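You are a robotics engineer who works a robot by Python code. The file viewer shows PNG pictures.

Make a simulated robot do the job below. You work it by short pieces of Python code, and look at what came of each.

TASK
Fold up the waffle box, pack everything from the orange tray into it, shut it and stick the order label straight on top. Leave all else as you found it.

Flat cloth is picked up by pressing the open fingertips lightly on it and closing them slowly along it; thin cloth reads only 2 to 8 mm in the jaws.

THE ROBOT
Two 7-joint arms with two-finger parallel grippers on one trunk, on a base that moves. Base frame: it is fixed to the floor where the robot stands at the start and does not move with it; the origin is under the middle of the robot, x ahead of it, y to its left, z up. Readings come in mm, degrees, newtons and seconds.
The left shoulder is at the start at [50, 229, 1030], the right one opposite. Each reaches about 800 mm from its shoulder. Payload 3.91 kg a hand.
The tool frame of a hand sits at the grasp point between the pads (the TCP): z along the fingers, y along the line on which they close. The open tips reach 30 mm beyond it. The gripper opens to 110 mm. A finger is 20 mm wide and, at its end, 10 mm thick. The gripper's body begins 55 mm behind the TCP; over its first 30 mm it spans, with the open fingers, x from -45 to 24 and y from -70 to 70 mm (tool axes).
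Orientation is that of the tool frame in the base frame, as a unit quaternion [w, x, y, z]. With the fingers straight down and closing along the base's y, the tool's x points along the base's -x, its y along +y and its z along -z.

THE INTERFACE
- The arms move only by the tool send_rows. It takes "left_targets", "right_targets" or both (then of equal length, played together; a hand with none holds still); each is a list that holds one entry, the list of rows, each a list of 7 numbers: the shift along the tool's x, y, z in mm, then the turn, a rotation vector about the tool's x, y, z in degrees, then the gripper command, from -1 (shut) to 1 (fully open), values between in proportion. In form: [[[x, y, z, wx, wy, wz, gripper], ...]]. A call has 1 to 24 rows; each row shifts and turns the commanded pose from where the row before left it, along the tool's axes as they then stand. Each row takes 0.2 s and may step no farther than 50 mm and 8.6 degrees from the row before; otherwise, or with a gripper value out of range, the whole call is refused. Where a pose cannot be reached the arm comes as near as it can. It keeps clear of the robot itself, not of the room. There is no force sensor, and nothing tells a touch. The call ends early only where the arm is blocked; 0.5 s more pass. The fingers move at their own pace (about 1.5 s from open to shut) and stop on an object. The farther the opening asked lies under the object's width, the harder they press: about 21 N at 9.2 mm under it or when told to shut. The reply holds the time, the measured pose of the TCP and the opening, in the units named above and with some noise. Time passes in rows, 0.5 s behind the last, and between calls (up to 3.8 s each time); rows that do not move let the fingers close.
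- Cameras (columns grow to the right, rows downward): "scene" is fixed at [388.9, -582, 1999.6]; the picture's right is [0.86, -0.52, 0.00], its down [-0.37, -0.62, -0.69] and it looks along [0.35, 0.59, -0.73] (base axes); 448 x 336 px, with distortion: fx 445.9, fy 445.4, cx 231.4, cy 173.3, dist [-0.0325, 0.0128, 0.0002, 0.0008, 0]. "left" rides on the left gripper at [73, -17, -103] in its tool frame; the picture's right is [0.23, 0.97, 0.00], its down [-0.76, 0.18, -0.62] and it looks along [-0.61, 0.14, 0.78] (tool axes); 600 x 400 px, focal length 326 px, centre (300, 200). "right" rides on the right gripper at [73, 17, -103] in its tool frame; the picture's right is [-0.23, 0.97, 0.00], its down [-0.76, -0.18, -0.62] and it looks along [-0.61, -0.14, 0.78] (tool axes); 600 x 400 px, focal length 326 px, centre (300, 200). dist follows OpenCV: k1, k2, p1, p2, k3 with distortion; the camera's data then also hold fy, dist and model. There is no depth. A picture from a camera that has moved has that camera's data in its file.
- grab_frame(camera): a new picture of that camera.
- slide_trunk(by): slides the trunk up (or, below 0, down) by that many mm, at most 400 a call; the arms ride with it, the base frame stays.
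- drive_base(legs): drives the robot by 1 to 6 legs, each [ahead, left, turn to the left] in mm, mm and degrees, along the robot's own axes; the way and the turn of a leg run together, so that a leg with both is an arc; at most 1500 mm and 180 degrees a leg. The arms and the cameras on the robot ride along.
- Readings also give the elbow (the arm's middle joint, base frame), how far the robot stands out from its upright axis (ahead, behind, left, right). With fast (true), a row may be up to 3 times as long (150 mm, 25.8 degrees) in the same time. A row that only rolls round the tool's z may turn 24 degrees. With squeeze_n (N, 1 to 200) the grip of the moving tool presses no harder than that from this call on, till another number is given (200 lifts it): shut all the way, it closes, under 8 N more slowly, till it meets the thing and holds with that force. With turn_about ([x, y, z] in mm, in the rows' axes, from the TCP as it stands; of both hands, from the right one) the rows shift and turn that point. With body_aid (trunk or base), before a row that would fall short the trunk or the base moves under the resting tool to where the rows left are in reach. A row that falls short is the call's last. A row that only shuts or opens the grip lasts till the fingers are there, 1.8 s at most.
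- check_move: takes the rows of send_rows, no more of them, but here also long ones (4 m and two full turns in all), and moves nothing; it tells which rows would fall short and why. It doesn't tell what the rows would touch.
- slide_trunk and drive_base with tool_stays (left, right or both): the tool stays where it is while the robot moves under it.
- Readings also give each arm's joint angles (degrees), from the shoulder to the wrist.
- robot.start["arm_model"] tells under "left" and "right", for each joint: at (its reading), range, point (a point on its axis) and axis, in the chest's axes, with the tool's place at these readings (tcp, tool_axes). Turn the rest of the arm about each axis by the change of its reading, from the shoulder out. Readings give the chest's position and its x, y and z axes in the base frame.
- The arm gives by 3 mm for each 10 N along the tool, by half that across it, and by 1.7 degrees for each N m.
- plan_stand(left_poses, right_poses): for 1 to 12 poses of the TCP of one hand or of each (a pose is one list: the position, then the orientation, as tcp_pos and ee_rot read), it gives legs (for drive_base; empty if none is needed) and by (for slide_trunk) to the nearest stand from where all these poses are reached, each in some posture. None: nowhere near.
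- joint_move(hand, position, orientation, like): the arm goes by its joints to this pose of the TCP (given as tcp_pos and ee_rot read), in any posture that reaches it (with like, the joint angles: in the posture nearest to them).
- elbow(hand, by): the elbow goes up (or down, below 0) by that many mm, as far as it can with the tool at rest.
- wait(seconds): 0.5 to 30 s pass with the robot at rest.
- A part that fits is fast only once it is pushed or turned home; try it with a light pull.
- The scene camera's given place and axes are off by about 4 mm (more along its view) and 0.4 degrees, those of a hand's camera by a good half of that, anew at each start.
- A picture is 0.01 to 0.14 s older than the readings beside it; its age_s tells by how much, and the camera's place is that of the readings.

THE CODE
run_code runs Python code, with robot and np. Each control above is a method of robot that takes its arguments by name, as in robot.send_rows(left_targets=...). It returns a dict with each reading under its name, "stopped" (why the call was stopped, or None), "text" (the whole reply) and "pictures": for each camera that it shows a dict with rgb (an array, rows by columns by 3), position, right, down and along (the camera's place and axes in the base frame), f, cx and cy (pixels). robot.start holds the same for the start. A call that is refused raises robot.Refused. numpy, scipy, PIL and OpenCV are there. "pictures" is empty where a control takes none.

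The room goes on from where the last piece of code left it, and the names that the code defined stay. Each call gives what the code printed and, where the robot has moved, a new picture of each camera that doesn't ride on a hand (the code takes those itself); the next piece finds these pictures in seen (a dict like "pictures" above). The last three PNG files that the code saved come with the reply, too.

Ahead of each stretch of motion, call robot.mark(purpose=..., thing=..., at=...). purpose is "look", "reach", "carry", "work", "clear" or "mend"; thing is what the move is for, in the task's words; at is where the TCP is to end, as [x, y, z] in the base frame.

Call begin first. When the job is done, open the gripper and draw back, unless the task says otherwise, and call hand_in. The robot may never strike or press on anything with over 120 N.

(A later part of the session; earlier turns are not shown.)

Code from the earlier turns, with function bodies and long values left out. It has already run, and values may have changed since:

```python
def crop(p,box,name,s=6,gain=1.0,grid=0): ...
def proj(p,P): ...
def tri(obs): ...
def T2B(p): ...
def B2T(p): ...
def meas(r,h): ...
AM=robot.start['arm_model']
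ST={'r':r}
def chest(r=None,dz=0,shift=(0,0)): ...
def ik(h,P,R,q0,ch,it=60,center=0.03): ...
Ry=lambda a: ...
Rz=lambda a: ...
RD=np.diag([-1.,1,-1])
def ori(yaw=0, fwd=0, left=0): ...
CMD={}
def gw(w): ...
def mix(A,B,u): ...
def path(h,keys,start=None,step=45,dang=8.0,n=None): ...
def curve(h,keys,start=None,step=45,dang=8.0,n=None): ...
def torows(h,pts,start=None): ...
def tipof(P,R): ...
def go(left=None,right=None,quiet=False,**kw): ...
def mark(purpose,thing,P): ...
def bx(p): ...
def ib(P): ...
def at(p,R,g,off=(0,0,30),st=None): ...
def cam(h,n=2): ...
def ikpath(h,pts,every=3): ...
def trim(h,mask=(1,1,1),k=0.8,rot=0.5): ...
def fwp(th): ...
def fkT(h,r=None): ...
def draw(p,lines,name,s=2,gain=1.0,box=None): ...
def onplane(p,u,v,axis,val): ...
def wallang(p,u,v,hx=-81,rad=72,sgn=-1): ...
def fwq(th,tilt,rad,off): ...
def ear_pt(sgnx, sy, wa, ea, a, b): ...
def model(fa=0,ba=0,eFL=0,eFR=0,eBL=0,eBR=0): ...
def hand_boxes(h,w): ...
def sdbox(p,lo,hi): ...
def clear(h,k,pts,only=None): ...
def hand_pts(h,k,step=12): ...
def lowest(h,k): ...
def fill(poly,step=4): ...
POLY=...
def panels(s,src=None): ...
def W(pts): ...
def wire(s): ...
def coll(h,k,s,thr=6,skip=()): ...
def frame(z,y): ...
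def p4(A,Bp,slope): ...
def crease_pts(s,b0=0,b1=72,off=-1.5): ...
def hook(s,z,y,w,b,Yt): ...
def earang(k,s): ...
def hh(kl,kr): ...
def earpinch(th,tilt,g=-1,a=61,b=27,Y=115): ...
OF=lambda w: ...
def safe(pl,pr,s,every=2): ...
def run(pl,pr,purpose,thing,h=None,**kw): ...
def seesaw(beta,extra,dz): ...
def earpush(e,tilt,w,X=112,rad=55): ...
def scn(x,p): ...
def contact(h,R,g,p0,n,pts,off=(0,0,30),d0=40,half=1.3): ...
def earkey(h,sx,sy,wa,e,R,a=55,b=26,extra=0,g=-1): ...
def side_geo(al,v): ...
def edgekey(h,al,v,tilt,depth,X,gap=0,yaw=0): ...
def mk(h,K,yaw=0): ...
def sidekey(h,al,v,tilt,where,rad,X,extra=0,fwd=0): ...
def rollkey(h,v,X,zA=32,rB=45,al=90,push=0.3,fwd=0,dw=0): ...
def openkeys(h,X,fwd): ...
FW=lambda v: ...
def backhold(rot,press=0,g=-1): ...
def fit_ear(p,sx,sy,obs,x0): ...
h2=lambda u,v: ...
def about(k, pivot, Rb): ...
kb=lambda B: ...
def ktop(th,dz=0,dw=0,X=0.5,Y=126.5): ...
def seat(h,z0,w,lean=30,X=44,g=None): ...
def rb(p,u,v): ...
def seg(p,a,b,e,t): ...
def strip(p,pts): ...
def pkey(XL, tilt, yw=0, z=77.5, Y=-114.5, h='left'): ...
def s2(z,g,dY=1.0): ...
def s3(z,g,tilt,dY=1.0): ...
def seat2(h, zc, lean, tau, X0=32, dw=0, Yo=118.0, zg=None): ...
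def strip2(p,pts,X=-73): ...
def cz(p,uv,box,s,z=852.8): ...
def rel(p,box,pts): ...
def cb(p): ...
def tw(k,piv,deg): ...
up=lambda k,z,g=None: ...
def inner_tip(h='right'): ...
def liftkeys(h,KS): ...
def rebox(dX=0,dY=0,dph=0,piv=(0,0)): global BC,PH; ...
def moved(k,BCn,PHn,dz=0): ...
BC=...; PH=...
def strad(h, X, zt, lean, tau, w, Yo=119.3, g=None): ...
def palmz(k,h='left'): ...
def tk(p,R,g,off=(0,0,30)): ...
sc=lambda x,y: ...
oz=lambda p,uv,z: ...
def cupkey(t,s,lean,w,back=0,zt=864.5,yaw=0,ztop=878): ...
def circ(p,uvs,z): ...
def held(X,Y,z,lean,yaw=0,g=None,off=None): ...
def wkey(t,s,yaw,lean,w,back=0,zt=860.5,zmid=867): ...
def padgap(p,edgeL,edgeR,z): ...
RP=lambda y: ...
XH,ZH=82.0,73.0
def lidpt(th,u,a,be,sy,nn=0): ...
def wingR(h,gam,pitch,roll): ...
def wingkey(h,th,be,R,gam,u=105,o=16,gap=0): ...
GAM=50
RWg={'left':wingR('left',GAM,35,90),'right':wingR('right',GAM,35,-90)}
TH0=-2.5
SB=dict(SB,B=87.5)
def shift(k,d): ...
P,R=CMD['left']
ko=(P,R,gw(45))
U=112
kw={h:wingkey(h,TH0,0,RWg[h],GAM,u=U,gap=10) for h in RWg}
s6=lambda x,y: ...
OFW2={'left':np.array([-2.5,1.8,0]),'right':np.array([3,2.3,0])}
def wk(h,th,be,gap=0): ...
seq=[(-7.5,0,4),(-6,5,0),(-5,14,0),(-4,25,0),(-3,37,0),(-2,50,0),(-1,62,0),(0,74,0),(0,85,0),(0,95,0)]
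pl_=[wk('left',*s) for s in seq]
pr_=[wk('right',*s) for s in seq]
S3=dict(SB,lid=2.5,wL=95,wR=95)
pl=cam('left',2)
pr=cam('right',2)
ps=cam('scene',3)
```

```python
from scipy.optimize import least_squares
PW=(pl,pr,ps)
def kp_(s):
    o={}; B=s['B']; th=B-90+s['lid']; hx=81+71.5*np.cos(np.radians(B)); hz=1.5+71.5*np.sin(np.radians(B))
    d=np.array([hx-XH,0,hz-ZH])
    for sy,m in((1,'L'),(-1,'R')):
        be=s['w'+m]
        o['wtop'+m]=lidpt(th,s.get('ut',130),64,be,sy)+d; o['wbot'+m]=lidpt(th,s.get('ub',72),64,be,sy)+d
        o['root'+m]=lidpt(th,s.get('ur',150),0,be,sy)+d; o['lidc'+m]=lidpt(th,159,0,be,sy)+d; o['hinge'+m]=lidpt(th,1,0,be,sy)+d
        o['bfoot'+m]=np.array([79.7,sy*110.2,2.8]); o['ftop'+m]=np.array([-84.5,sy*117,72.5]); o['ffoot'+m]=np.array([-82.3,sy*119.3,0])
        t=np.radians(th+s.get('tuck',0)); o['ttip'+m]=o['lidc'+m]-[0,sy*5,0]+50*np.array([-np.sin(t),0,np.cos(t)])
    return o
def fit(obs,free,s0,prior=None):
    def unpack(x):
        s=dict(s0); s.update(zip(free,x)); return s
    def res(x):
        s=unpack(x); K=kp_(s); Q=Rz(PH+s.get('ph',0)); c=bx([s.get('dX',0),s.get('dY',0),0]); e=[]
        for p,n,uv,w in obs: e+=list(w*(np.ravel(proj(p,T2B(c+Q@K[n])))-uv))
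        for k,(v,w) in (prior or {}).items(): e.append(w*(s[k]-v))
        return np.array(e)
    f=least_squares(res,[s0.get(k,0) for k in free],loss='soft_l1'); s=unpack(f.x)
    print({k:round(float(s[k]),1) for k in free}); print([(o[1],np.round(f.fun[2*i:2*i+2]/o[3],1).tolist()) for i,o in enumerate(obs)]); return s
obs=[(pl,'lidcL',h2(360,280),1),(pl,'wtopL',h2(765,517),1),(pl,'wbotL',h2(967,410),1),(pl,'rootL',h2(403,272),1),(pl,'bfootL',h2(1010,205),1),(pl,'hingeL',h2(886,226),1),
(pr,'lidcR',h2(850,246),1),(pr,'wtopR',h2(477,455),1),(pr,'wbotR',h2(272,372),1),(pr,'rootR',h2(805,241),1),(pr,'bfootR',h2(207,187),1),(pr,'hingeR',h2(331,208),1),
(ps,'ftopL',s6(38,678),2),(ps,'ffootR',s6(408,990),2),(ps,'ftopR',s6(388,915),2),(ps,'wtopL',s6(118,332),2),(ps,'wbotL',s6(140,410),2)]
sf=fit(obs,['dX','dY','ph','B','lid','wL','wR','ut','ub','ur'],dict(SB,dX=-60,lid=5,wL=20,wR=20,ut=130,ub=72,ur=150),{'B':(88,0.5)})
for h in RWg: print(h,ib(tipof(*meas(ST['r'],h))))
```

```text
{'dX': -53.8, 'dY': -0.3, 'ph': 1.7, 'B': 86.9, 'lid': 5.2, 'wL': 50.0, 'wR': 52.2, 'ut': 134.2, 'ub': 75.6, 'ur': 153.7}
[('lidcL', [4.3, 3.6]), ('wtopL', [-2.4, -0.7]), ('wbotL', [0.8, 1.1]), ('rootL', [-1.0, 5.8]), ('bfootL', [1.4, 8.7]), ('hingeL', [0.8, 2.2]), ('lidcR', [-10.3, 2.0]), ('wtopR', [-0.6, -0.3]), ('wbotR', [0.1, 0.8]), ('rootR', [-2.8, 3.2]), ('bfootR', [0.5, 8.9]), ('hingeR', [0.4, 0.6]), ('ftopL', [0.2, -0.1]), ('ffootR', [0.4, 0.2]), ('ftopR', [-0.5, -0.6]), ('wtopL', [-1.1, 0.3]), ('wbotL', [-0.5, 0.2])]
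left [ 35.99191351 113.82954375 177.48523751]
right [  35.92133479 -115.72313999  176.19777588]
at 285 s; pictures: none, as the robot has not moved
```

```python
rebox(-53.8,-0.3,1.5); XH=84.0
POLY['wing']=[(0,1),(12,4),(24,11),(37,24),(48,40),(57,57),(64,75),(64,134),(0,154)]
def lidR(th): return Ry(-th)          # box-frame turn of the lid (tips toward -X)
def pinchW(h,th,be,g,a=40,u=102,p=50,roll=0):
    sy=1 if h=='left' else -1
    Rb=lidR(th)@Rz(-sy*(90-be))@Ry(-(90-p))@Rz(roll)@RD
    return at(lidpt(th,u,a,be,sy),Rz(PH)@Rb,g)
def tuckpt(th,ph,r,Y=0,nn=0):
    t=np.radians(th+ph); return lidpt(th,159,0,0,1)*[1,0,1]+[0,Y,0]+r*np.array([-np.sin(t),0,np.cos(t)])+nn*np.array([np.cos(t),0,np.sin(t)])
def pinchT(th,ph,g,r=30,Y=62,tilt=45): return at(tuckpt(th,ph,r,Y),Rz(PH)@lidR(th+ph)@ori(90,0,-tilt),g)
print(lidR(30)@[0,0,1])
def chain(h,ks,q=None):
    q=q or ST['r'][h+'_joint angles']; P0,R0=CMD[h]
    for k in ks:
        for kk_ in path(h,[k],start=(P0,R0,0),step=60,dang=15): q,e,m=ik(h,kk_[0],kk_[1],q,chest(),25)
        print(h,ib(tipof(k[0],k[1])).round(0),q.round(0),round(e,1),m.min().round(0)); P0,R0=k[0],k[1]
mv=lambda k,d=54:shift(k,(d,0,0))
print(AM['left']['range'])
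chain('left',[pinchT(-2,0,0,r=80,Y=112),pinchT(-2,0,0),pinchT(-2,55,0),pinchT(-2,110,0),pinchT(-2,110,0,r=85,Y=117),pinchW('left',-2,25,0),mv(pinchW('left',0,91,0)),mv(pinchW('left',25,91,0)),mv(pinchW('left',50,91,0))])
chain('right',[pinchW('right',-2,25,0),mv(pinchW('right',0,91,0)),mv(pinchW('right',25,91,0)),mv(pinchW('right',50,91,0))])
```

```text
BC [635.2  28.  850. ] PH 3.0
[-0.5        0.         0.8660254]
[[-66.0, 170.0], [-23.0, 147.0], [-147.0, 147.0], [2.0, 144.0], [-164.0, 164.0], [-115.0, 115.0], [-172.0, 172.0]]
left [ 92. 112. 312.] [ 96.  44. -75.  92. -57.  73. -36.] 0.0 42.0
left [ 91.  62. 262.] [ 91.  38. -77.  94. -63.  65. -33.] 0.0 50.0
left [ 66.  62. 250.] [  72.   49.  -69.  131. -133.   49.  -19.] 0.0 13.0
left [ 61.  62. 223.] [   1.   16.  -24.  127. -134.   20. -128.] 0.0 17.0
left [  9. 117. 206.] [ -11.   34.  -21.  136. -125.    7. -129.] 0.0 8.0
left [ 71. 143. 176.] [ 146.   27. -147.  120. -164.  -15.  -80.] 130.0 0.0
left [ 98. 106. 175.] [ 107.   25. -107.  118. -121.   81.  -78.] 0.0 26.0
left [ 59. 106. 149.] [ 114.    6. -131.  131. -146.   93.  -37.] 0.0 13.0
left [ 34. 106. 108.] [ 101.  -20. -147.  121. -150.  115.  -10.] 41.1 0.0
right [  71. -143.  176.] [  49.   53.  -34.  107.  -88.   81. -172.] 34.7 0.0
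right [  98. -106.  175.] [  97.   46.  -97.  124. -126.   77.  -99.] 0.0 20.0
right [  59. -106.  149.] [  97.   45. -122.  140. -164.   85.  -69.] 40.9 0.0
right [  34. -106.  108.] [ 105.   -9. -147.  134. -164.  115.   -3.] 122.5 0.0
at 285 s; pictures: none, as the robot has not moved
```

```python
def cm(h,ks):
    t=robot.check_move(**{h+'_targets':[torows(h,ks)]})['text']; print(h,t[:420])
mv=lambda k,d=115:shift(k,(d,0,0))
for roll in (180,0):
  for p in (50,62):
    print('roll',roll,'p',p)
    for h in('left','right'):
        ks=[pinchW(h,-2,25,0,a=85,p=p,roll=roll),pinchW(h,-2,25,0,p=p,roll=roll),mv(pinchW(h,0,58,0,p=p,roll=roll),50),mv(pinchW(h,0,91,0,p=p,roll=roll)),mv(pinchW(h,25,91,0,p=p,roll=roll)),mv(pinchW(h,50,91,0,p=p,roll=roll))]
        pre=[pinchT(-2,0,0,r=80,Y=112),pinchT(-2,0,0),pinchT(-2,55,0),pinchT(-2,110,0),pinchT(-2,110,0,r=60,Y=140)] if h=='left' else []
        cm(h,pre+ks)
```

```text
roll 180 p 50
left left hand would fall short: row 11 (row 11: joint 3, 5 at its end (1 is at the shoulder); short by 6.0 mm and 2.0 degrees; another posture of the arm reaches the last pose; with body_aid the robot looks for a place from which the rows are in reach)
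right right hand would fall short: row 5, 6 (row 5: joint 5 at its end (1 is at the shoulder); short by 5.0 mm and 2.0 degrees; another posture of the arm reaches the last pose; with body_aid the robot looks for a place from which the rows are in reach)
roll 180 p 62
left left hand would fall short: row 6 (row 6: joint 4 at its end (1 is at the shoulder); short by 33.0 mm and 81.0 degrees; another posture of the arm reaches the last pose; with body_aid the robot looks for a place from which the rows are in reach)
right right hand would fall short: row 6 (row 6: joint 5 at its end (1 is at the shoulder); short by 44.0 mm and 18.0 degrees; another posture of the arm reaches the last pose; with body_aid the robot looks for a place from which the rows are in reach)
roll 0 p 50
left left hand would fall short: row 6, 7, 8, 9, 11 (row 6: joint 3, 5 at its end (1 is at the shoulder); short by 21.0 mm and 40.0 degrees; another posture of the arm reaches the last pose; with body_aid the robot looks for a place from which the rows are in reach)
right right hand would fall short: row 1, 2, 3, 5, 6 (row 1: joint 7 at its end (1 is at the shoulder); short by 27.0 mm and 41.0 degrees; another posture of the arm reaches the last pose; with body_aid the robot looks for a place from which the rows are in reach)
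roll 0 p 62
left left hand would fall short: row 6, 7, 8, 9, 10 (row 6: joint 3, 5 at its end (1 is at the shoulder); short by 24.0 mm and 51.0 degrees; another posture of the arm reaches the last pose; with body_aid the robot looks for a place from which the rows are in reach)
right right hand would fall short: row 1, 2, 3, 6 (row 1: joint 7 at its end (1 is at the shoulder); short by 22.0 mm and 36.0 degrees; another posture of the arm reaches the last pose; with body_aid the robot looks for a place from which the rows are in reach)
at 285 s; pictures: scene
```

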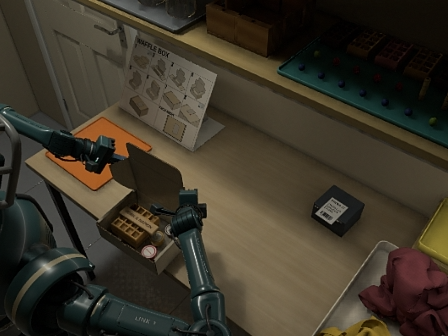

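```python
ROLL={'left':90,'right':-90}; SY={'left':1,'right':-1}
def corner(h,R,dirn):
    Rb=Rz(-PH)@R; return max([np.array([x,y,30.]) for x in(-10,10) for y in(-10,10)],key=lambda c:(Rb@c)@np.array(dirn,float))
def fk_(h,X,Y,z,gam,pitch,dirn=None):
    sy=SY[h]; R=wingR(h,gam,pitch,ROLL[h]); return at([X,sy*Y,z],R,-1,(0,0,30) if dirn is None else corner(h,R,[dirn[0],sy*dirn[1],dirn[2]]))
S4=dict(SB,B=87,lid=0,wL=25,wR=25)
PUSH=95; paths={}
for h in RWg:
    sy=SY[h]; k0=(*CMD[h],-1); print(h,ib(tipof(*k0[:2])).round(1))
    ks=[shift(k0,(14,sy*24,0)),shift(k0,(6,sy*46,14)),fk_(h,48,188,195,52,38),fk_(h,14,160,175,52,43),fk_(h,25,100,120,50,48),fk_(h,72,68,88,50,50,(1,0,0.3))]
    paths[h]=curve(h,ks,step=36)
n=max(map(len,paths.values())); print(n)
safe(paths['left'][2:],paths['right'][2:],S4,1); print(ikpath('left',paths['left'],2),ikpath('right',paths['right'],2))
for h in RWg: print(coll(h,paths[h][-1],S4,20)); cm(h,paths[h])
```

```text
left [ 92.9 113.4 176.8]
right [  86.9 -117.5  176.8]
9
rows 7 hand-hand 52.3 low {'left': 75.1, 'right': 75.1} near {('left', 'lid'): (3.6, 'body', 6), ('left', 'wL'): (7.0, 'body', 6), ('right', 'lid'): (3.8, 'body', 6), ('right', 'wR'): (7.0, 'body', 6)}
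(np.float64(0.4), array([  71.,   38.,  -88.,  122., -139.,   64.,  -35.])) (np.float64(8.5), array([  59.,   55.,  -73.,  123., -126.,   56.,  -63.]))
{'B': {'f-': 19.3}, 'lid': {'f+': 19.1, 'f-': 13.7, 'body': 3.6}, 'wL': {'body': 7.0}}
left every row is in reach
{'B': {'f+': 19.3}, 'lid': {'f+': 13.7, 'f-': 19.2, 'body': 3.8}, 'wR': {'body': 7.0}}
right every row is in reach
at 285 s; pictures: scene
```

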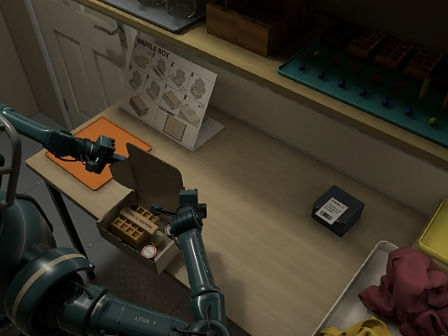

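```python
for h in RWg:
    sy=SY[h]; k0=(*CMD[h],-1)
    ks=[shift(k0,(14,sy*24,0)),shift(k0,(6,sy*46,14)),fk_(h,48,188,195,55,35),fk_(h,12,160,175,60,36),fk_(h,22,100,125,65,37),fk_(h,72,70,93,68,37,(1,0,0.3))]
    paths[h]=curve(h,ks,step=36)
safe(paths['left'][1:],paths['right'][1:],S4,1); print(ikpath('left',paths['left'],2),ikpath('right',paths['right'],2))
for h in RWg: print(len(paths[h]),coll(h,paths[h][-1],S4,25)); cm(h,paths[h]+[shift(paths[h][-1],(105,0,0))])
```

```text
rows 8 hand-hand 7.5 low {'left': 77.0, 'right': 77.0} near {('left', 'oL'): (5.8, 'body', 7), ('left', 'iL'): (5.8, 'body', 7), ('right', 'oR'): (5.8, 'body', 7), ('right', 'iR'): (5.8, 'body', 7)}
(np.float64(-38.1), array([  83.,   29., -109.,  126., -164.,   75.,    7.])) (np.float64(2.0), array([  31.,   47.,  -52.,  131., -161.,   64.,  -45.]))
9 {'eFL': {'body': 8.1}, 'B': {'f+': 21.7, 'f-': 21.7}, 'lid': {'f+': 19.0, 'f-': 13.9}, 'oL': {'body': 5.8}, 'iL': {'body': 5.8}}
left left hand would fall short: row 4, 5, 6 (row 4: joint 4 at its end (1 is at the shoulder); short by 14.0 mm and 2.0 degrees; another posture of the arm reaches the last pose; with body_aid the robot looks for a place from which the rows are in reach)
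9 {'eFR': {'body': 8.1}, 'B': {'f+': 21.7, 'f-': 21.7}, 'lid': {'f+': 13.9, 'f-': 19.0}, 'oR': {'body': 5.8}, 'iR': {'body': 5.8}}
right every row is in reach
at 285 s; pictures: scene
```

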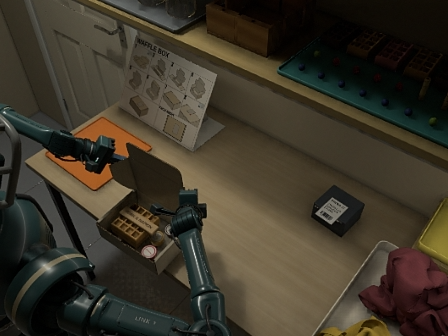

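```python
for h in RWg:
    sy=SY[h]; k0=(*CMD[h],-1)
    ks=[shift(k0,(14,sy*24,0)),shift(k0,(8,sy*50,6)),fk_(h,62,205,165,46,35),fk_(h,40,195,105,42,35),fk_(h,42,150,62,40,35),fk_(h,46,126,52,40,35,(0.2,-1,0))]
    paths[h]=curve(h,ks,step=36,n=8)
safe(paths['left'][1:],paths['right'][1:],S4,1)
BCn=np.array([735.,65,850])
for h in RWg: print(len(paths[h]),coll(h,paths[h][-1],S4,25)); cm(h,paths[h]+[moved(paths[h][-1],BCn,0)])
```

```text
rows 7 hand-hand 252.0 low {'left': 35.2, 'right': 35.2} near {}
8 {'eBL': {'f+': 15.5, 'f-': 11.2}, 'wL': {'body': 15.4}, 'oL': {'f+': 12.5, 'f-': 8.1}, 'iL': {'f+': 19.4, 'f-': 15.1}}
left every row is in reach
8 {'eBR': {'f+': 11.2, 'f-': 15.5}, 'wR': {'body': 15.4}, 'oR': {'f+': 8.1, 'f-': 12.5}, 'iR': {'f+': 15.1, 'f-': 19.4}}
right every row is in reach
at 285 s; pictures: scene
```

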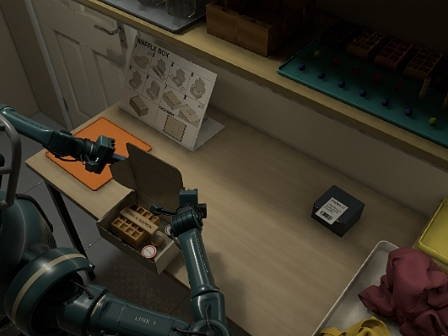

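```python
r=run(paths['left'],paths['right'],'mend','waffle box: back onto the table')
pl=cam('left',2); pr=cam('right',2); ps=cam('scene',3)
draw(pl,wire(S4),'l.png',2,1.2); draw(pr,wire(S4),'r.png',2,1.0); draw(ps,wire(S4),'s.png',6,1.8,(80,120,240,290))
```

```text
["left joints allow a turn about the tool's z of: [140.0, -300.0]", "right joints allow a turn about the tool's z of: [280.0, -60.0]"]
left tip [675.2 166.1 896. ] dev [-2.9 -1.2  2.2] rot [-0.  -0.1  0.2] w 0.1 q [66, 60, -97, 126, -160, 30, -36]
right tip [ 693.  -108.2  893.6] dev [ 0.6 -2.1 -0.2] rot [ 0.2  0.1 -0.3] w 0.2 q [66, 73, -94, 116, -91, 15, -112]
t 287.4 stopped None chest [ 232.    77.6 1179.3]
at 287 s; pictures: scene, l.png, r.png, s.png
```

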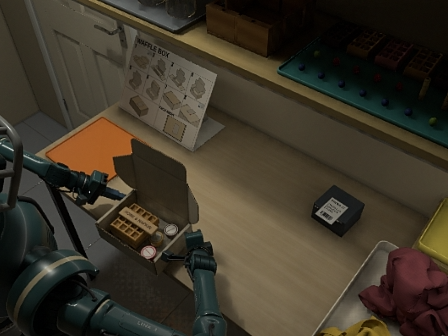

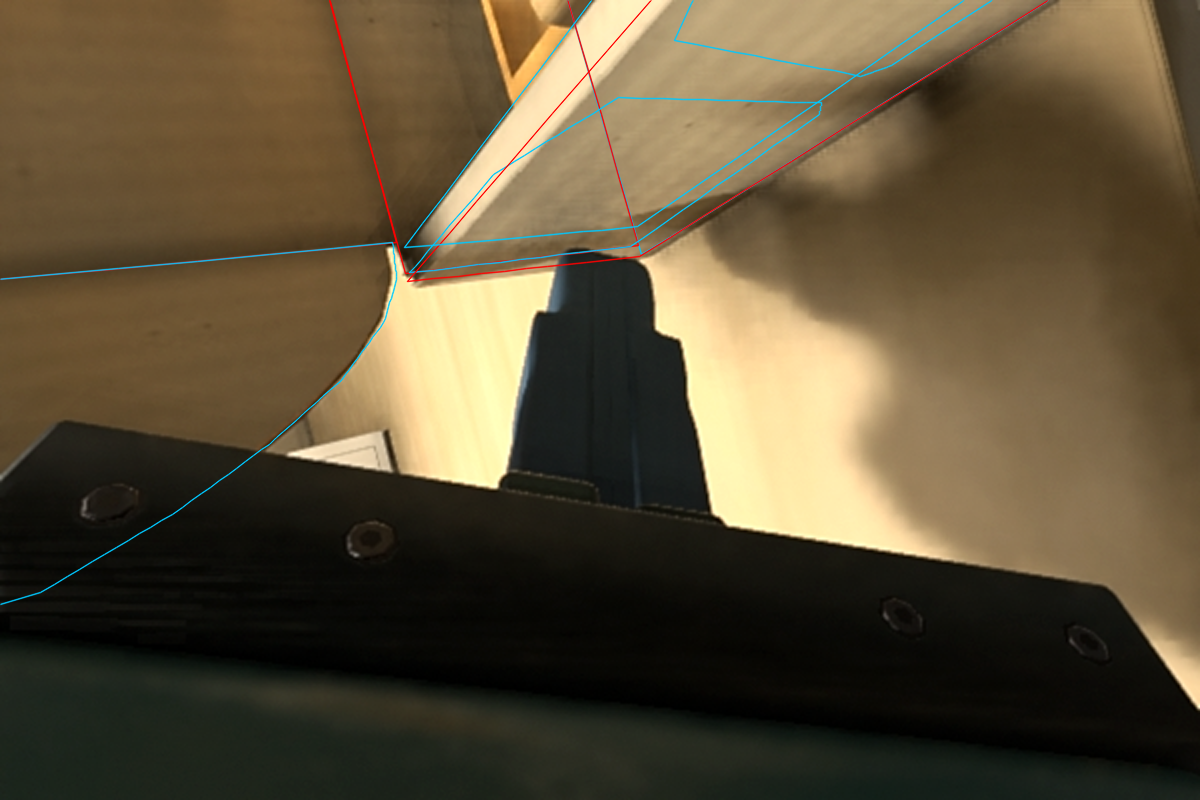

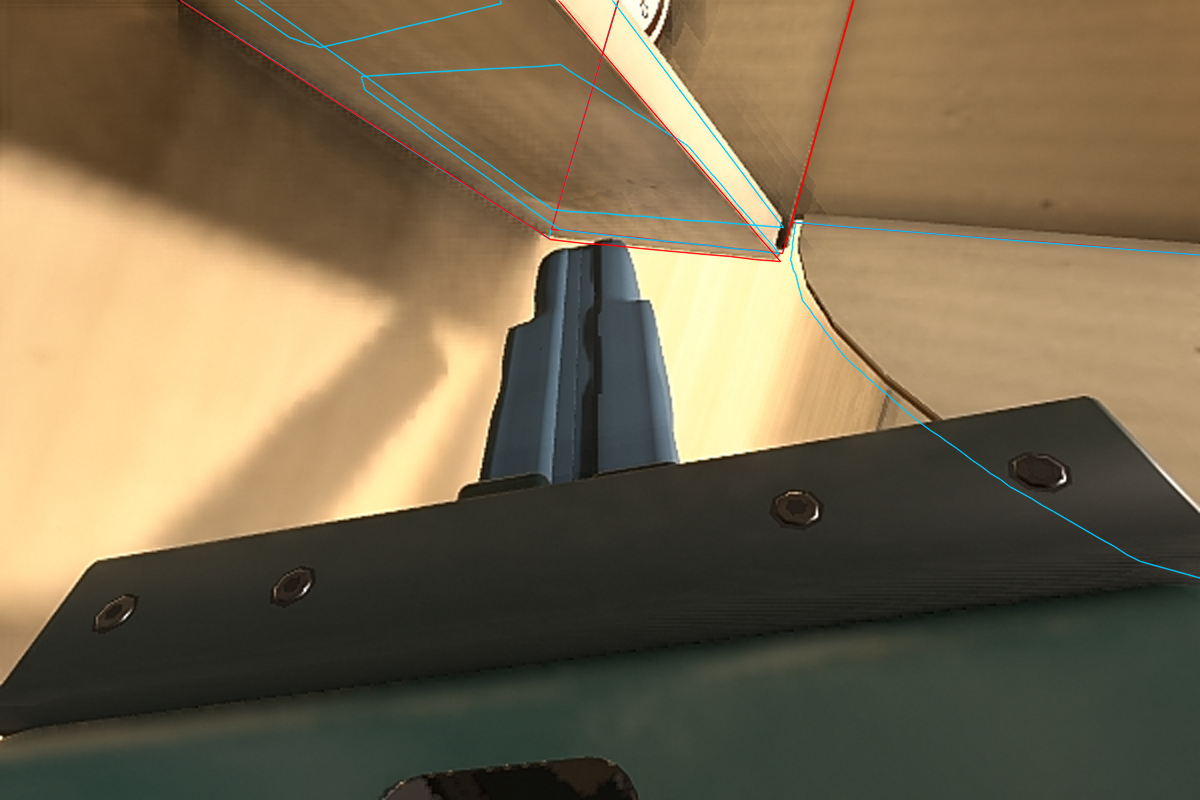

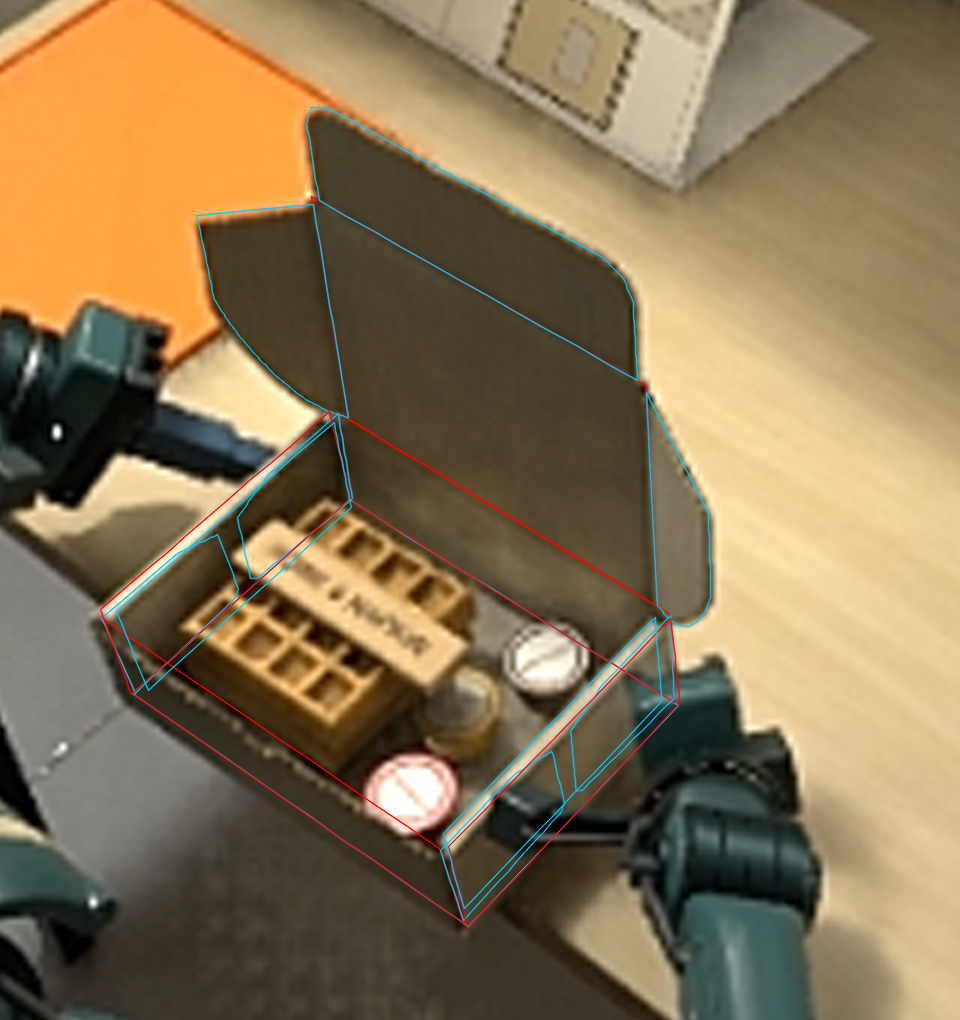

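```python
for h in RWg: trim(h,k=1,rot=0.5)
kc={h:fk_(h,46,115.2,52,40,35,(0.2,-1,0)) for h in RWg}
r=run(path('left',[kc['left']],step=6),path('right',[kc['right']],step=6),'mend','waffle box: back onto the table')
gap=[ib(meas(r,h)[0]+meas(r,h)[1]@corner(h,kc[h][1],[0.2,-SY[h],0])).round(1) for h in RWg]; print(gap,gap[0][1]-gap[1][1])
pl=cam('left',2); pr=cam('right',2); crop(pl,(230,80,370,180),'l.png',6,1.3); crop(pr,(230,80,370,180),'r.png',6,1.0)
```

```text
["left joints allow a turn about the tool's z of: [140.0, -300.0]", "right joints allow a turn about the tool's z of: [280.0, -140.0]"]
left tip [680.5 157.9 892.8] dev [ 2.   1.4 -1. ] rot [-0.   0.1  0.1] w 0.1 q [62, 58, -94, 125, -158, 31, -39]
right tip [693.6 -98.  893.2] dev [ 1.6 -2.5 -0.6] rot [-0.1 -0.1 -0.6] w 0.2 q [65, 71, -94, 117, -100, 15, -102]
t 288.4 stopped None chest [ 234.    78.4 1181.5]
[array([ 48.1, 116.5,  51. ]), array([  47.8, -118. ,   51.3])] 234.5
at 288 s; pictures: scene, l.png, r.png
```

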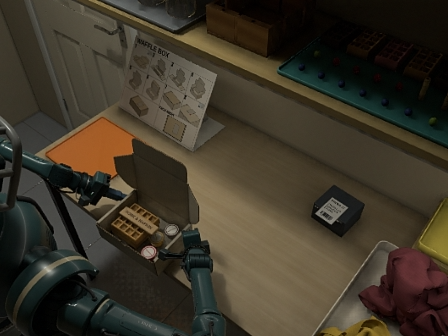

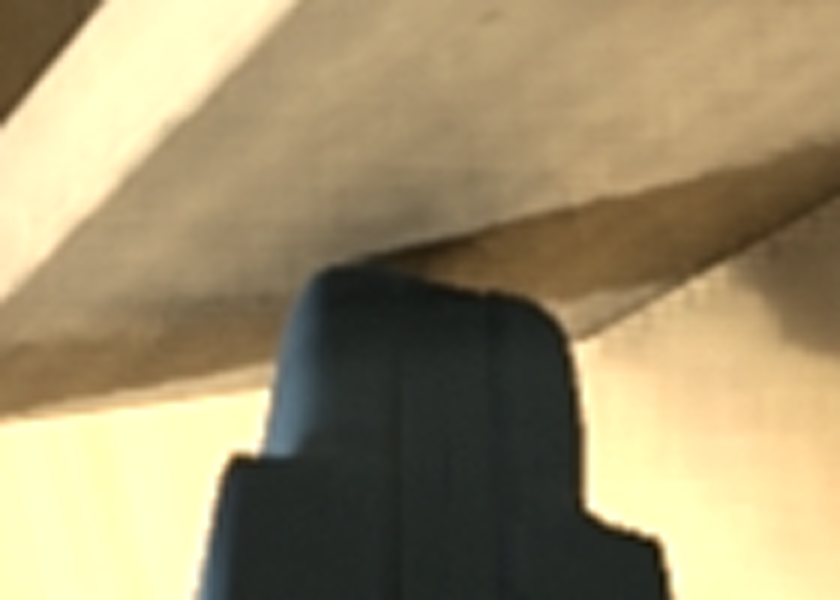

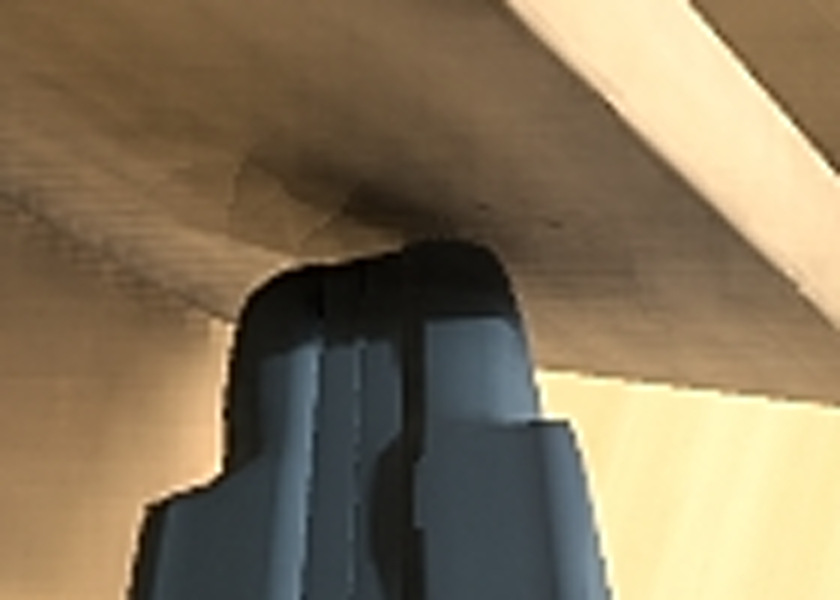

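```python
kc={h:shift(kc[h],(0,-SY[h]*0.6,0)) for h in RWg}
fr=[0.07,0.25,0.5,0.75,0.93,1]
pp={h:[moved(kc[h],BC+(BCn-BC)*f,PH*(1-f)) for f in fr] for h in RWg}
r=run(pp['left'],pp['right'],'mend','waffle box: back onto the table')
BC=BCn.copy(); PH=0.0
GAM=75; RWg={h:wingR(h,GAM,35,ROLL[h]) for h in RWg}
def pk(h,th,be,gap=0,R=None,u=U): return wingkey(h,th,be,RWg[h] if R is None else R,GAM,u=u,o=20,gap=gap)
for h in RWg:
    k0=(*CMD[h],-1)
    paths[h]=curve(h,[shift(k0,(-4,SY[h]*25,3)),fk_(h,48,192,105,55,35),fk_(h,68,198,160,70,35),pk(h,-3,25,9)],step=36,n=7)
safe(paths['left'][1:],paths['right'][1:],S4,1)
for h in RWg: cm(h,paths[h]+[pk(h,-3,60),pk(h,0,96),pk(h,20,96),pk(h,42,96)])
for th,be in((-3,25),(-2,60),(0,96),(20,96),(42,96)):
    k=pk('left',th,be); print(th,be,coll('left',k,dict(S4,lid=th+3,wL=be,wR=be),20),hh(k,pk('right',th,be)))
ps=cam('scene',3); draw(ps,wire(S4),'s.png',6,1.8,(90,100,250,270))
```

```text
["left joints allow a turn about the tool's z of: [150.0, -310.0]", "right joints allow a turn about the tool's z of: [280.0, -150.0]"]
left tip [787.6 193.3 895. ] dev [2.6 2.9 1.1] rot [-0.2  0.1  0. ] w 0.1 q [86, 50, -115, 101, -117, 8, -69]
right tip [786.3 -62.8 894.7] dev [ 1.2 -2.1  1. ] rot [-0.5 -0.1 -0.3] w 0.2 q [68, 55, -90, 100, -100, 20, -98]
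t 290.0 stopped None chest [ 233.1   79.7 1180.8]
rows 6 hand-hand 218.5 low {'left': 57.3, 'right': 57.3} near {}
left every row is in reach
right every row is in reach
-3 25 {'wL': {'f+': 0.6, 'f-': 0.4}} 201.2
-2 60 {'wL': {'f+': 1.0, 'f-': 0.9}} 150.3
0 96 {'wL': {'f+': 4.0, 'f-': 2.1}} 87.8
20 96 {'wL': {'f+': 3.9, 'f-': 2.0}} 87.8
42 96 {'wL': {'f+': 4.2, 'f-': 1.8}, 'tuck': {'body': 6.5}} 87.8
at 290 s; pictures: scene, s.png
```

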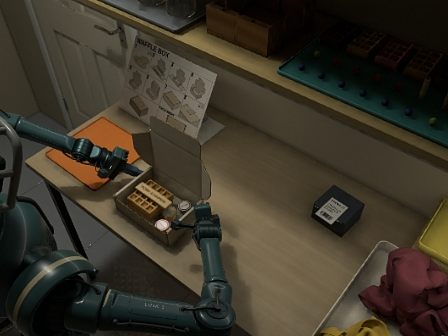

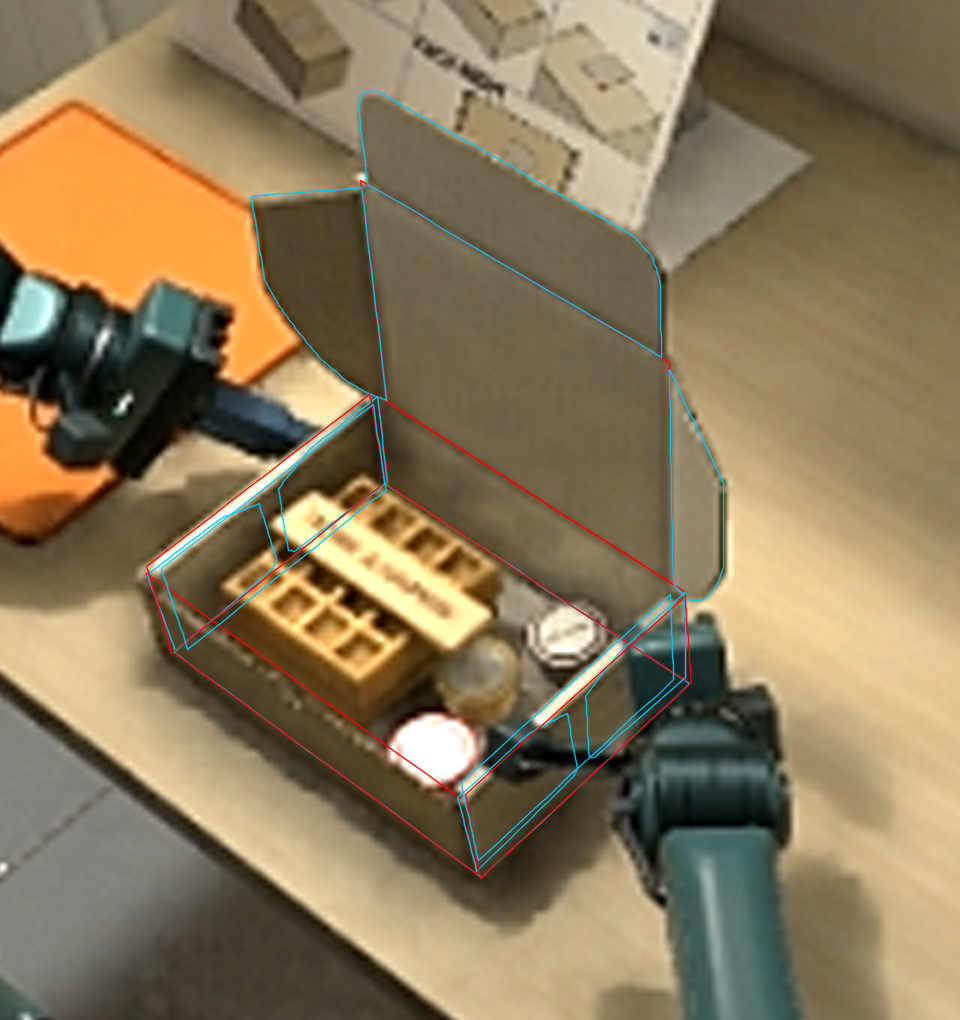

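```python
r=run(paths['left'],paths['right'],'reach','waffle box lid wings')
pl=cam('left',2); pr=cam('right',2)
draw(pl,wire(S4),'l.png',2,1.2); draw(pr,wire(S4),'r.png',2,1.0)
```

```text
["left joints allow a turn about the tool's z of: [180.0, -260.0]", "right joints allow a turn about the tool's z of: [260.0, -180.0]"]
left tip [ 821.1  244.7 1028. ] dev [ 3.4 -0.4  0.1] rot [ 0.   0.1 -0.1] w 0.1 q [88, 54, -92, 114, -139, 53, -27]
right tip [ 819.3 -114.4 1026.9] dev [ 1.5  0.9 -1.1] rot [-0.2 -0.1  0. ] w 0.2 q [75, 56, -76, 115, -139, 56, -37]
t 291.9 stopped None chest [ 232.5   79.  1176.4]
at 292 s; pictures: scene, l.png, r.png
```

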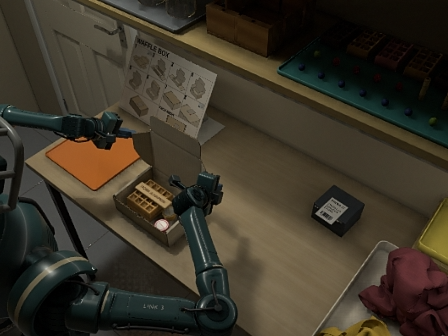

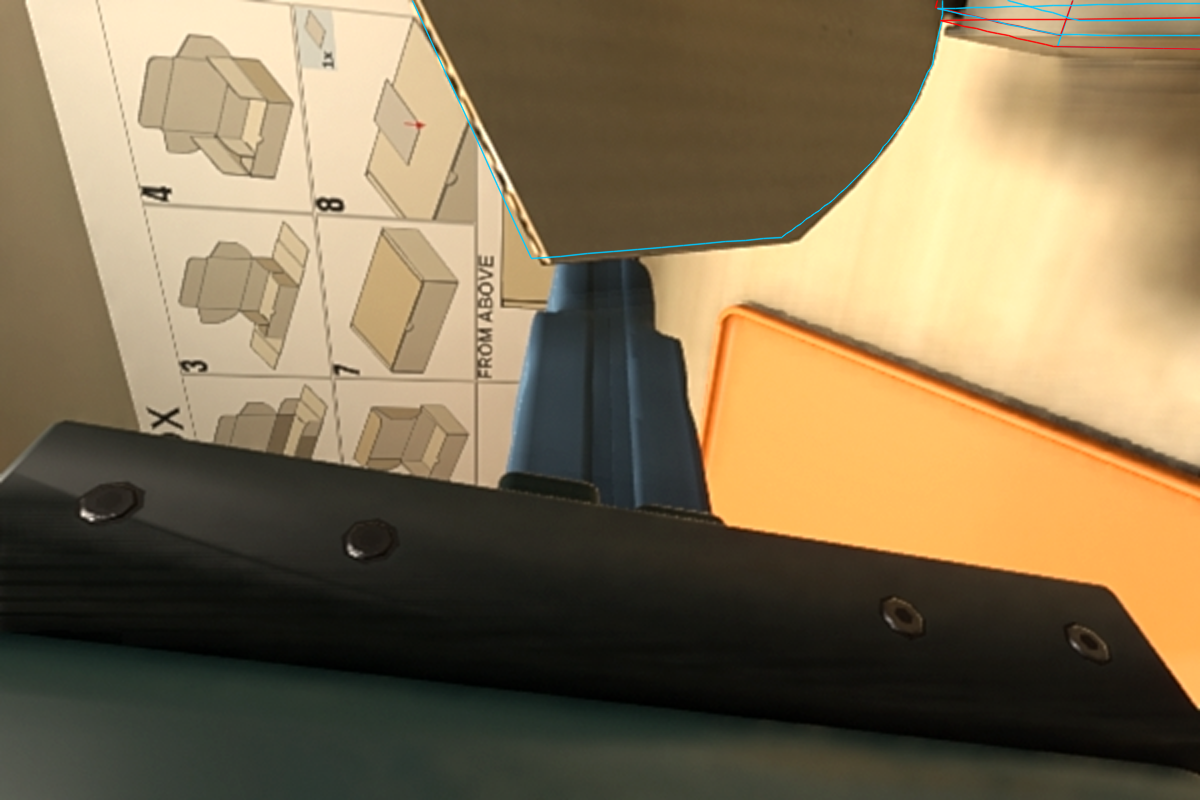

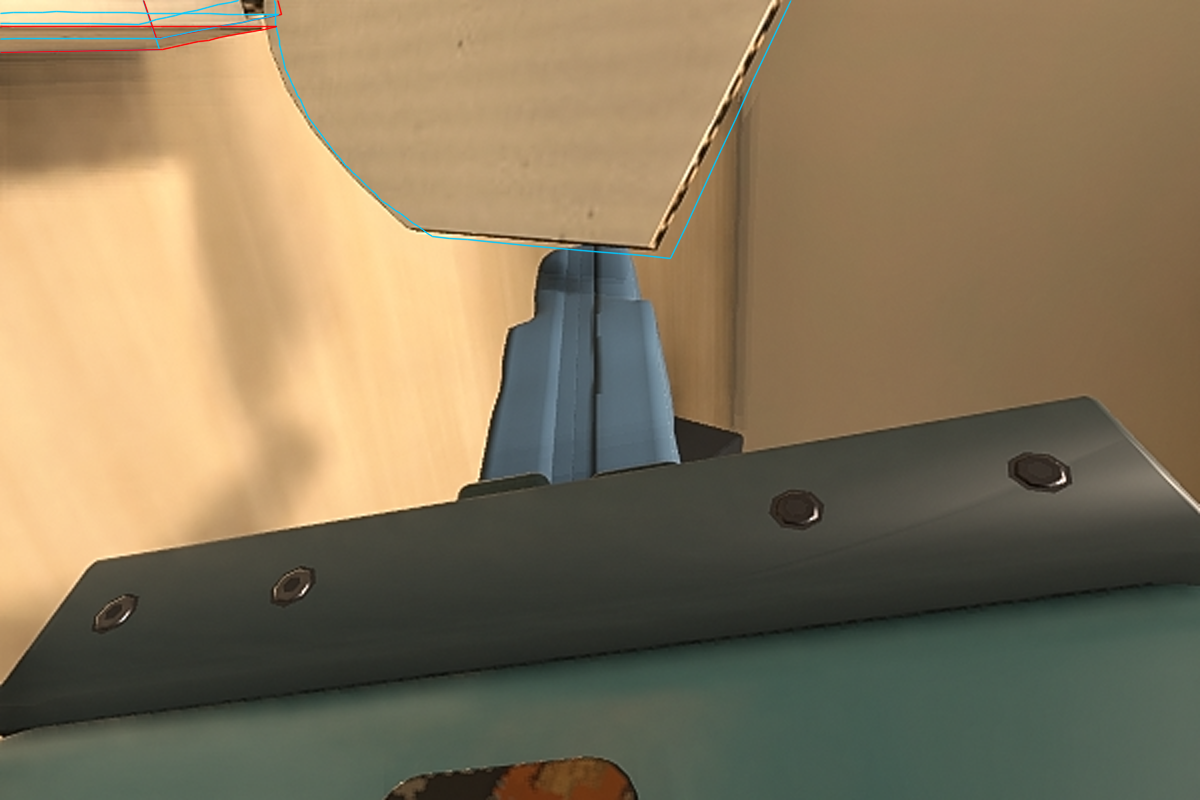

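```python
rebox(0,1.7,0)
for h in RWg: trim(h,k=0.9,rot=0.5)
seq=[(-1.5,27),(-1.5,42),(-1,56),(-1,68),(0,79),(0,89),(0,96)]
r=run([pk('left',*s) for s in seq],[pk('right',*s) for s in seq],'work','waffle box lid wings')
S3=dict(S4,lid=3,wL=94,wR=94)
pl=cam('left',2); pr=cam('right',2); ps=cam('scene',3)
draw(pl,wire(S3),'l.png',2,1.2); draw(pr,wire(S3),'r.png',2,1.0); draw(ps,wire(S3),'s.png',6,1.8,(90,100,250,270))
```

```text
BC [735.   66.7 850. ] PH 0.0
["left joints allow a turn about the tool's z of: [200.0, -230.0]", "right joints allow a turn about the tool's z of: [240.0, -200.0]"]
left tip [ 772.9  181.9 1025.4] dev [ 0.7  0.4 -1.4] rot [-0.   0.   0.1] w 0.1 q [86, 47, -90, 124, -146, 67, -16]
right tip [ 771.2  -46.4 1026. ] dev [-0.9  1.8 -0.7] rot [-0.2  0.2 -0.2] w 0.2 q [73, 49, -76, 124, -146, 69, -26]
t 293.7 stopped None chest [ 232.8   79.  1176.3]
at 294 s; pictures: scene, l.png, r.png, s.png
```

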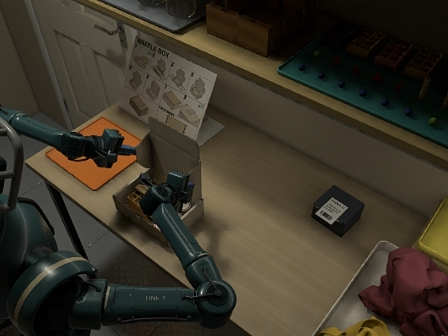

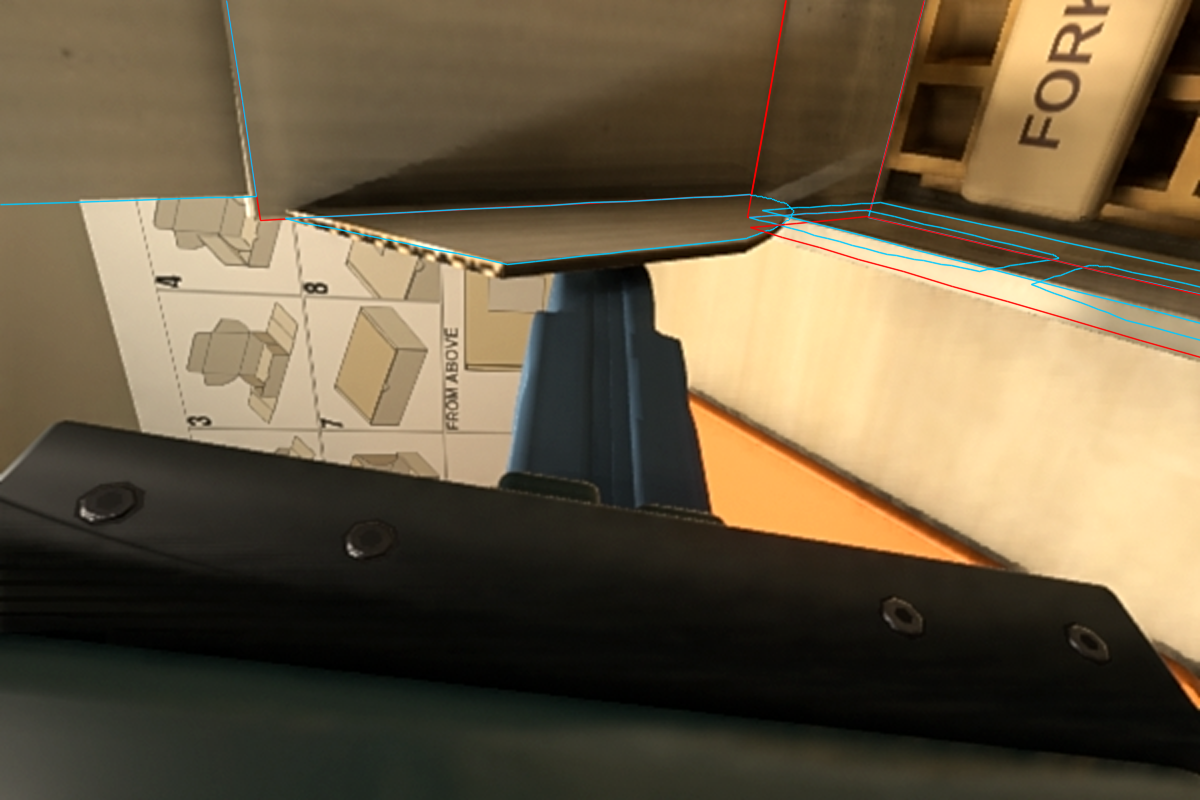

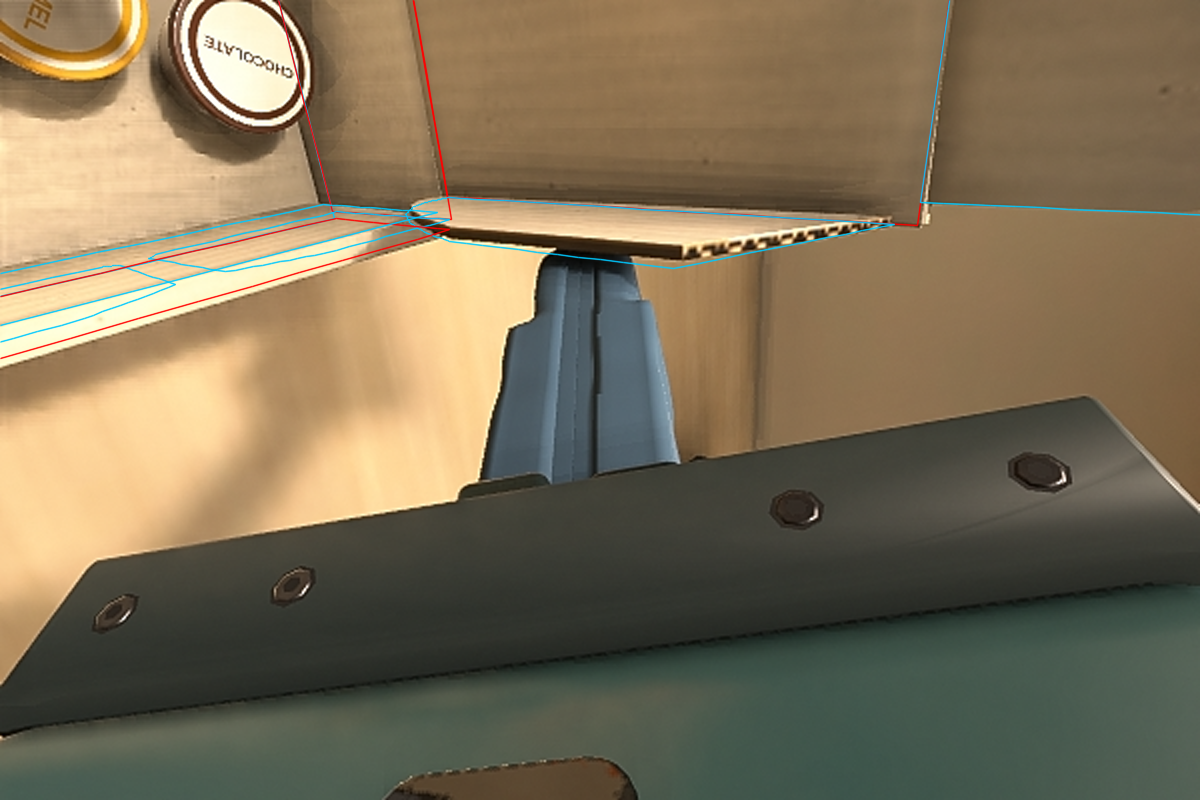

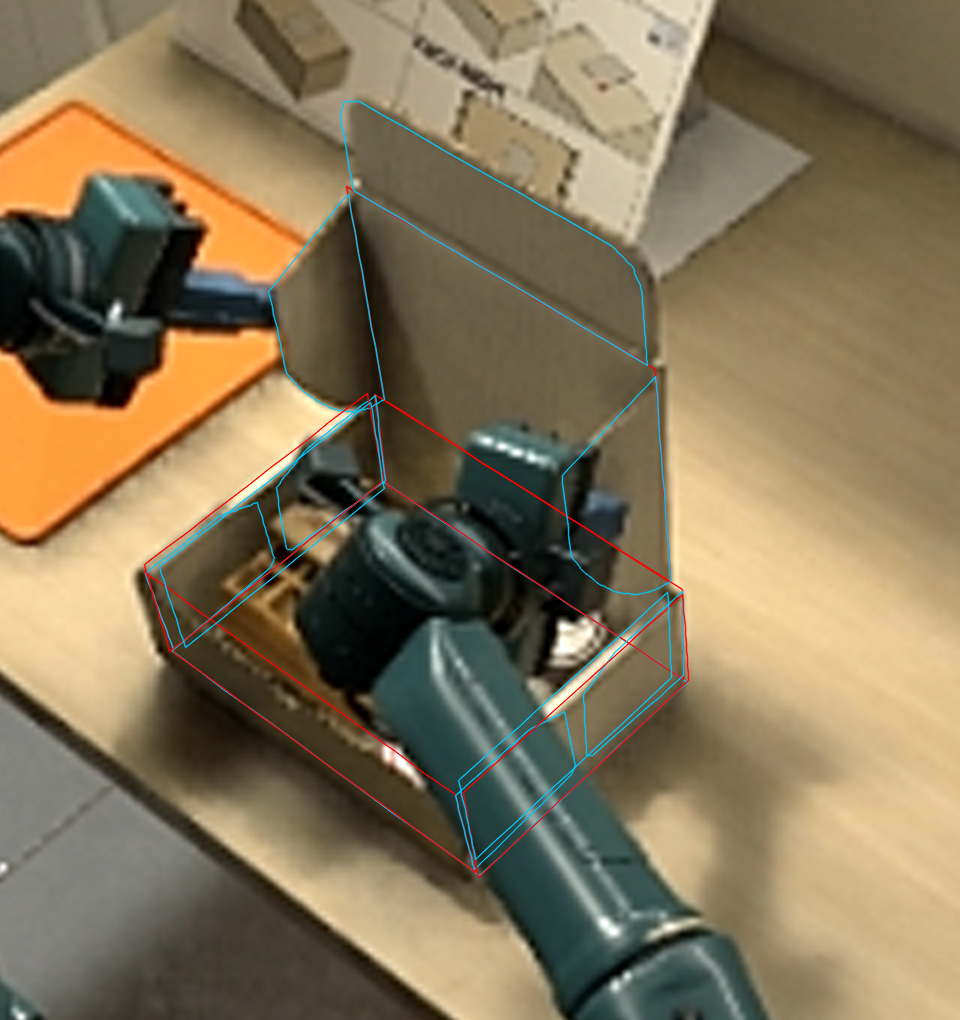

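```python
def pk2(h,th,be=96):
    gam=75-7*th/45; return wingkey(h,th,be,wingR(h,gam,35,ROLL[h]),gam,u=U,o=20)
seq=[4,10,16,22]
r=run([pk2('left',s) for s in seq],[pk2('right',s) for s in seq],'work','waffle box lid')
S3=dict(S4,lid=25,wL=94,wR=94)
pl=cam('left',2); pr=cam('right',2); ps=cam('scene',3)
draw(pl,wire(S3),'l.png',2,1.2); draw(pr,wire(S3),'r.png',2,1.0); draw(ps,wire(S3),'s.png',6,1.8,(90,100,250,270))
```

```text
["left joints allow a turn about the tool's z of: [200.0, -230.0]", "right joints allow a turn about the tool's z of: [240.0, -200.0]"]
left tip [ 733.3  181.7 1002.2] dev [-0.8 -0.1  0.1] rot [0.1 0.2 0.1] w 0.1 q [82, 50, -92, 131, -152, 66, -14]
right tip [ 732.5  -47.3 1002.8] dev [-1.7  1.2  0.5] rot [-0.  -0.3 -0.4] w 0.2 q [69, 53, -77, 132, -152, 68, -24]
t 294.9 stopped None chest [ 232.6   78.8 1176.4]
at 295 s; pictures: scene, l.png, r.png, s.png
```

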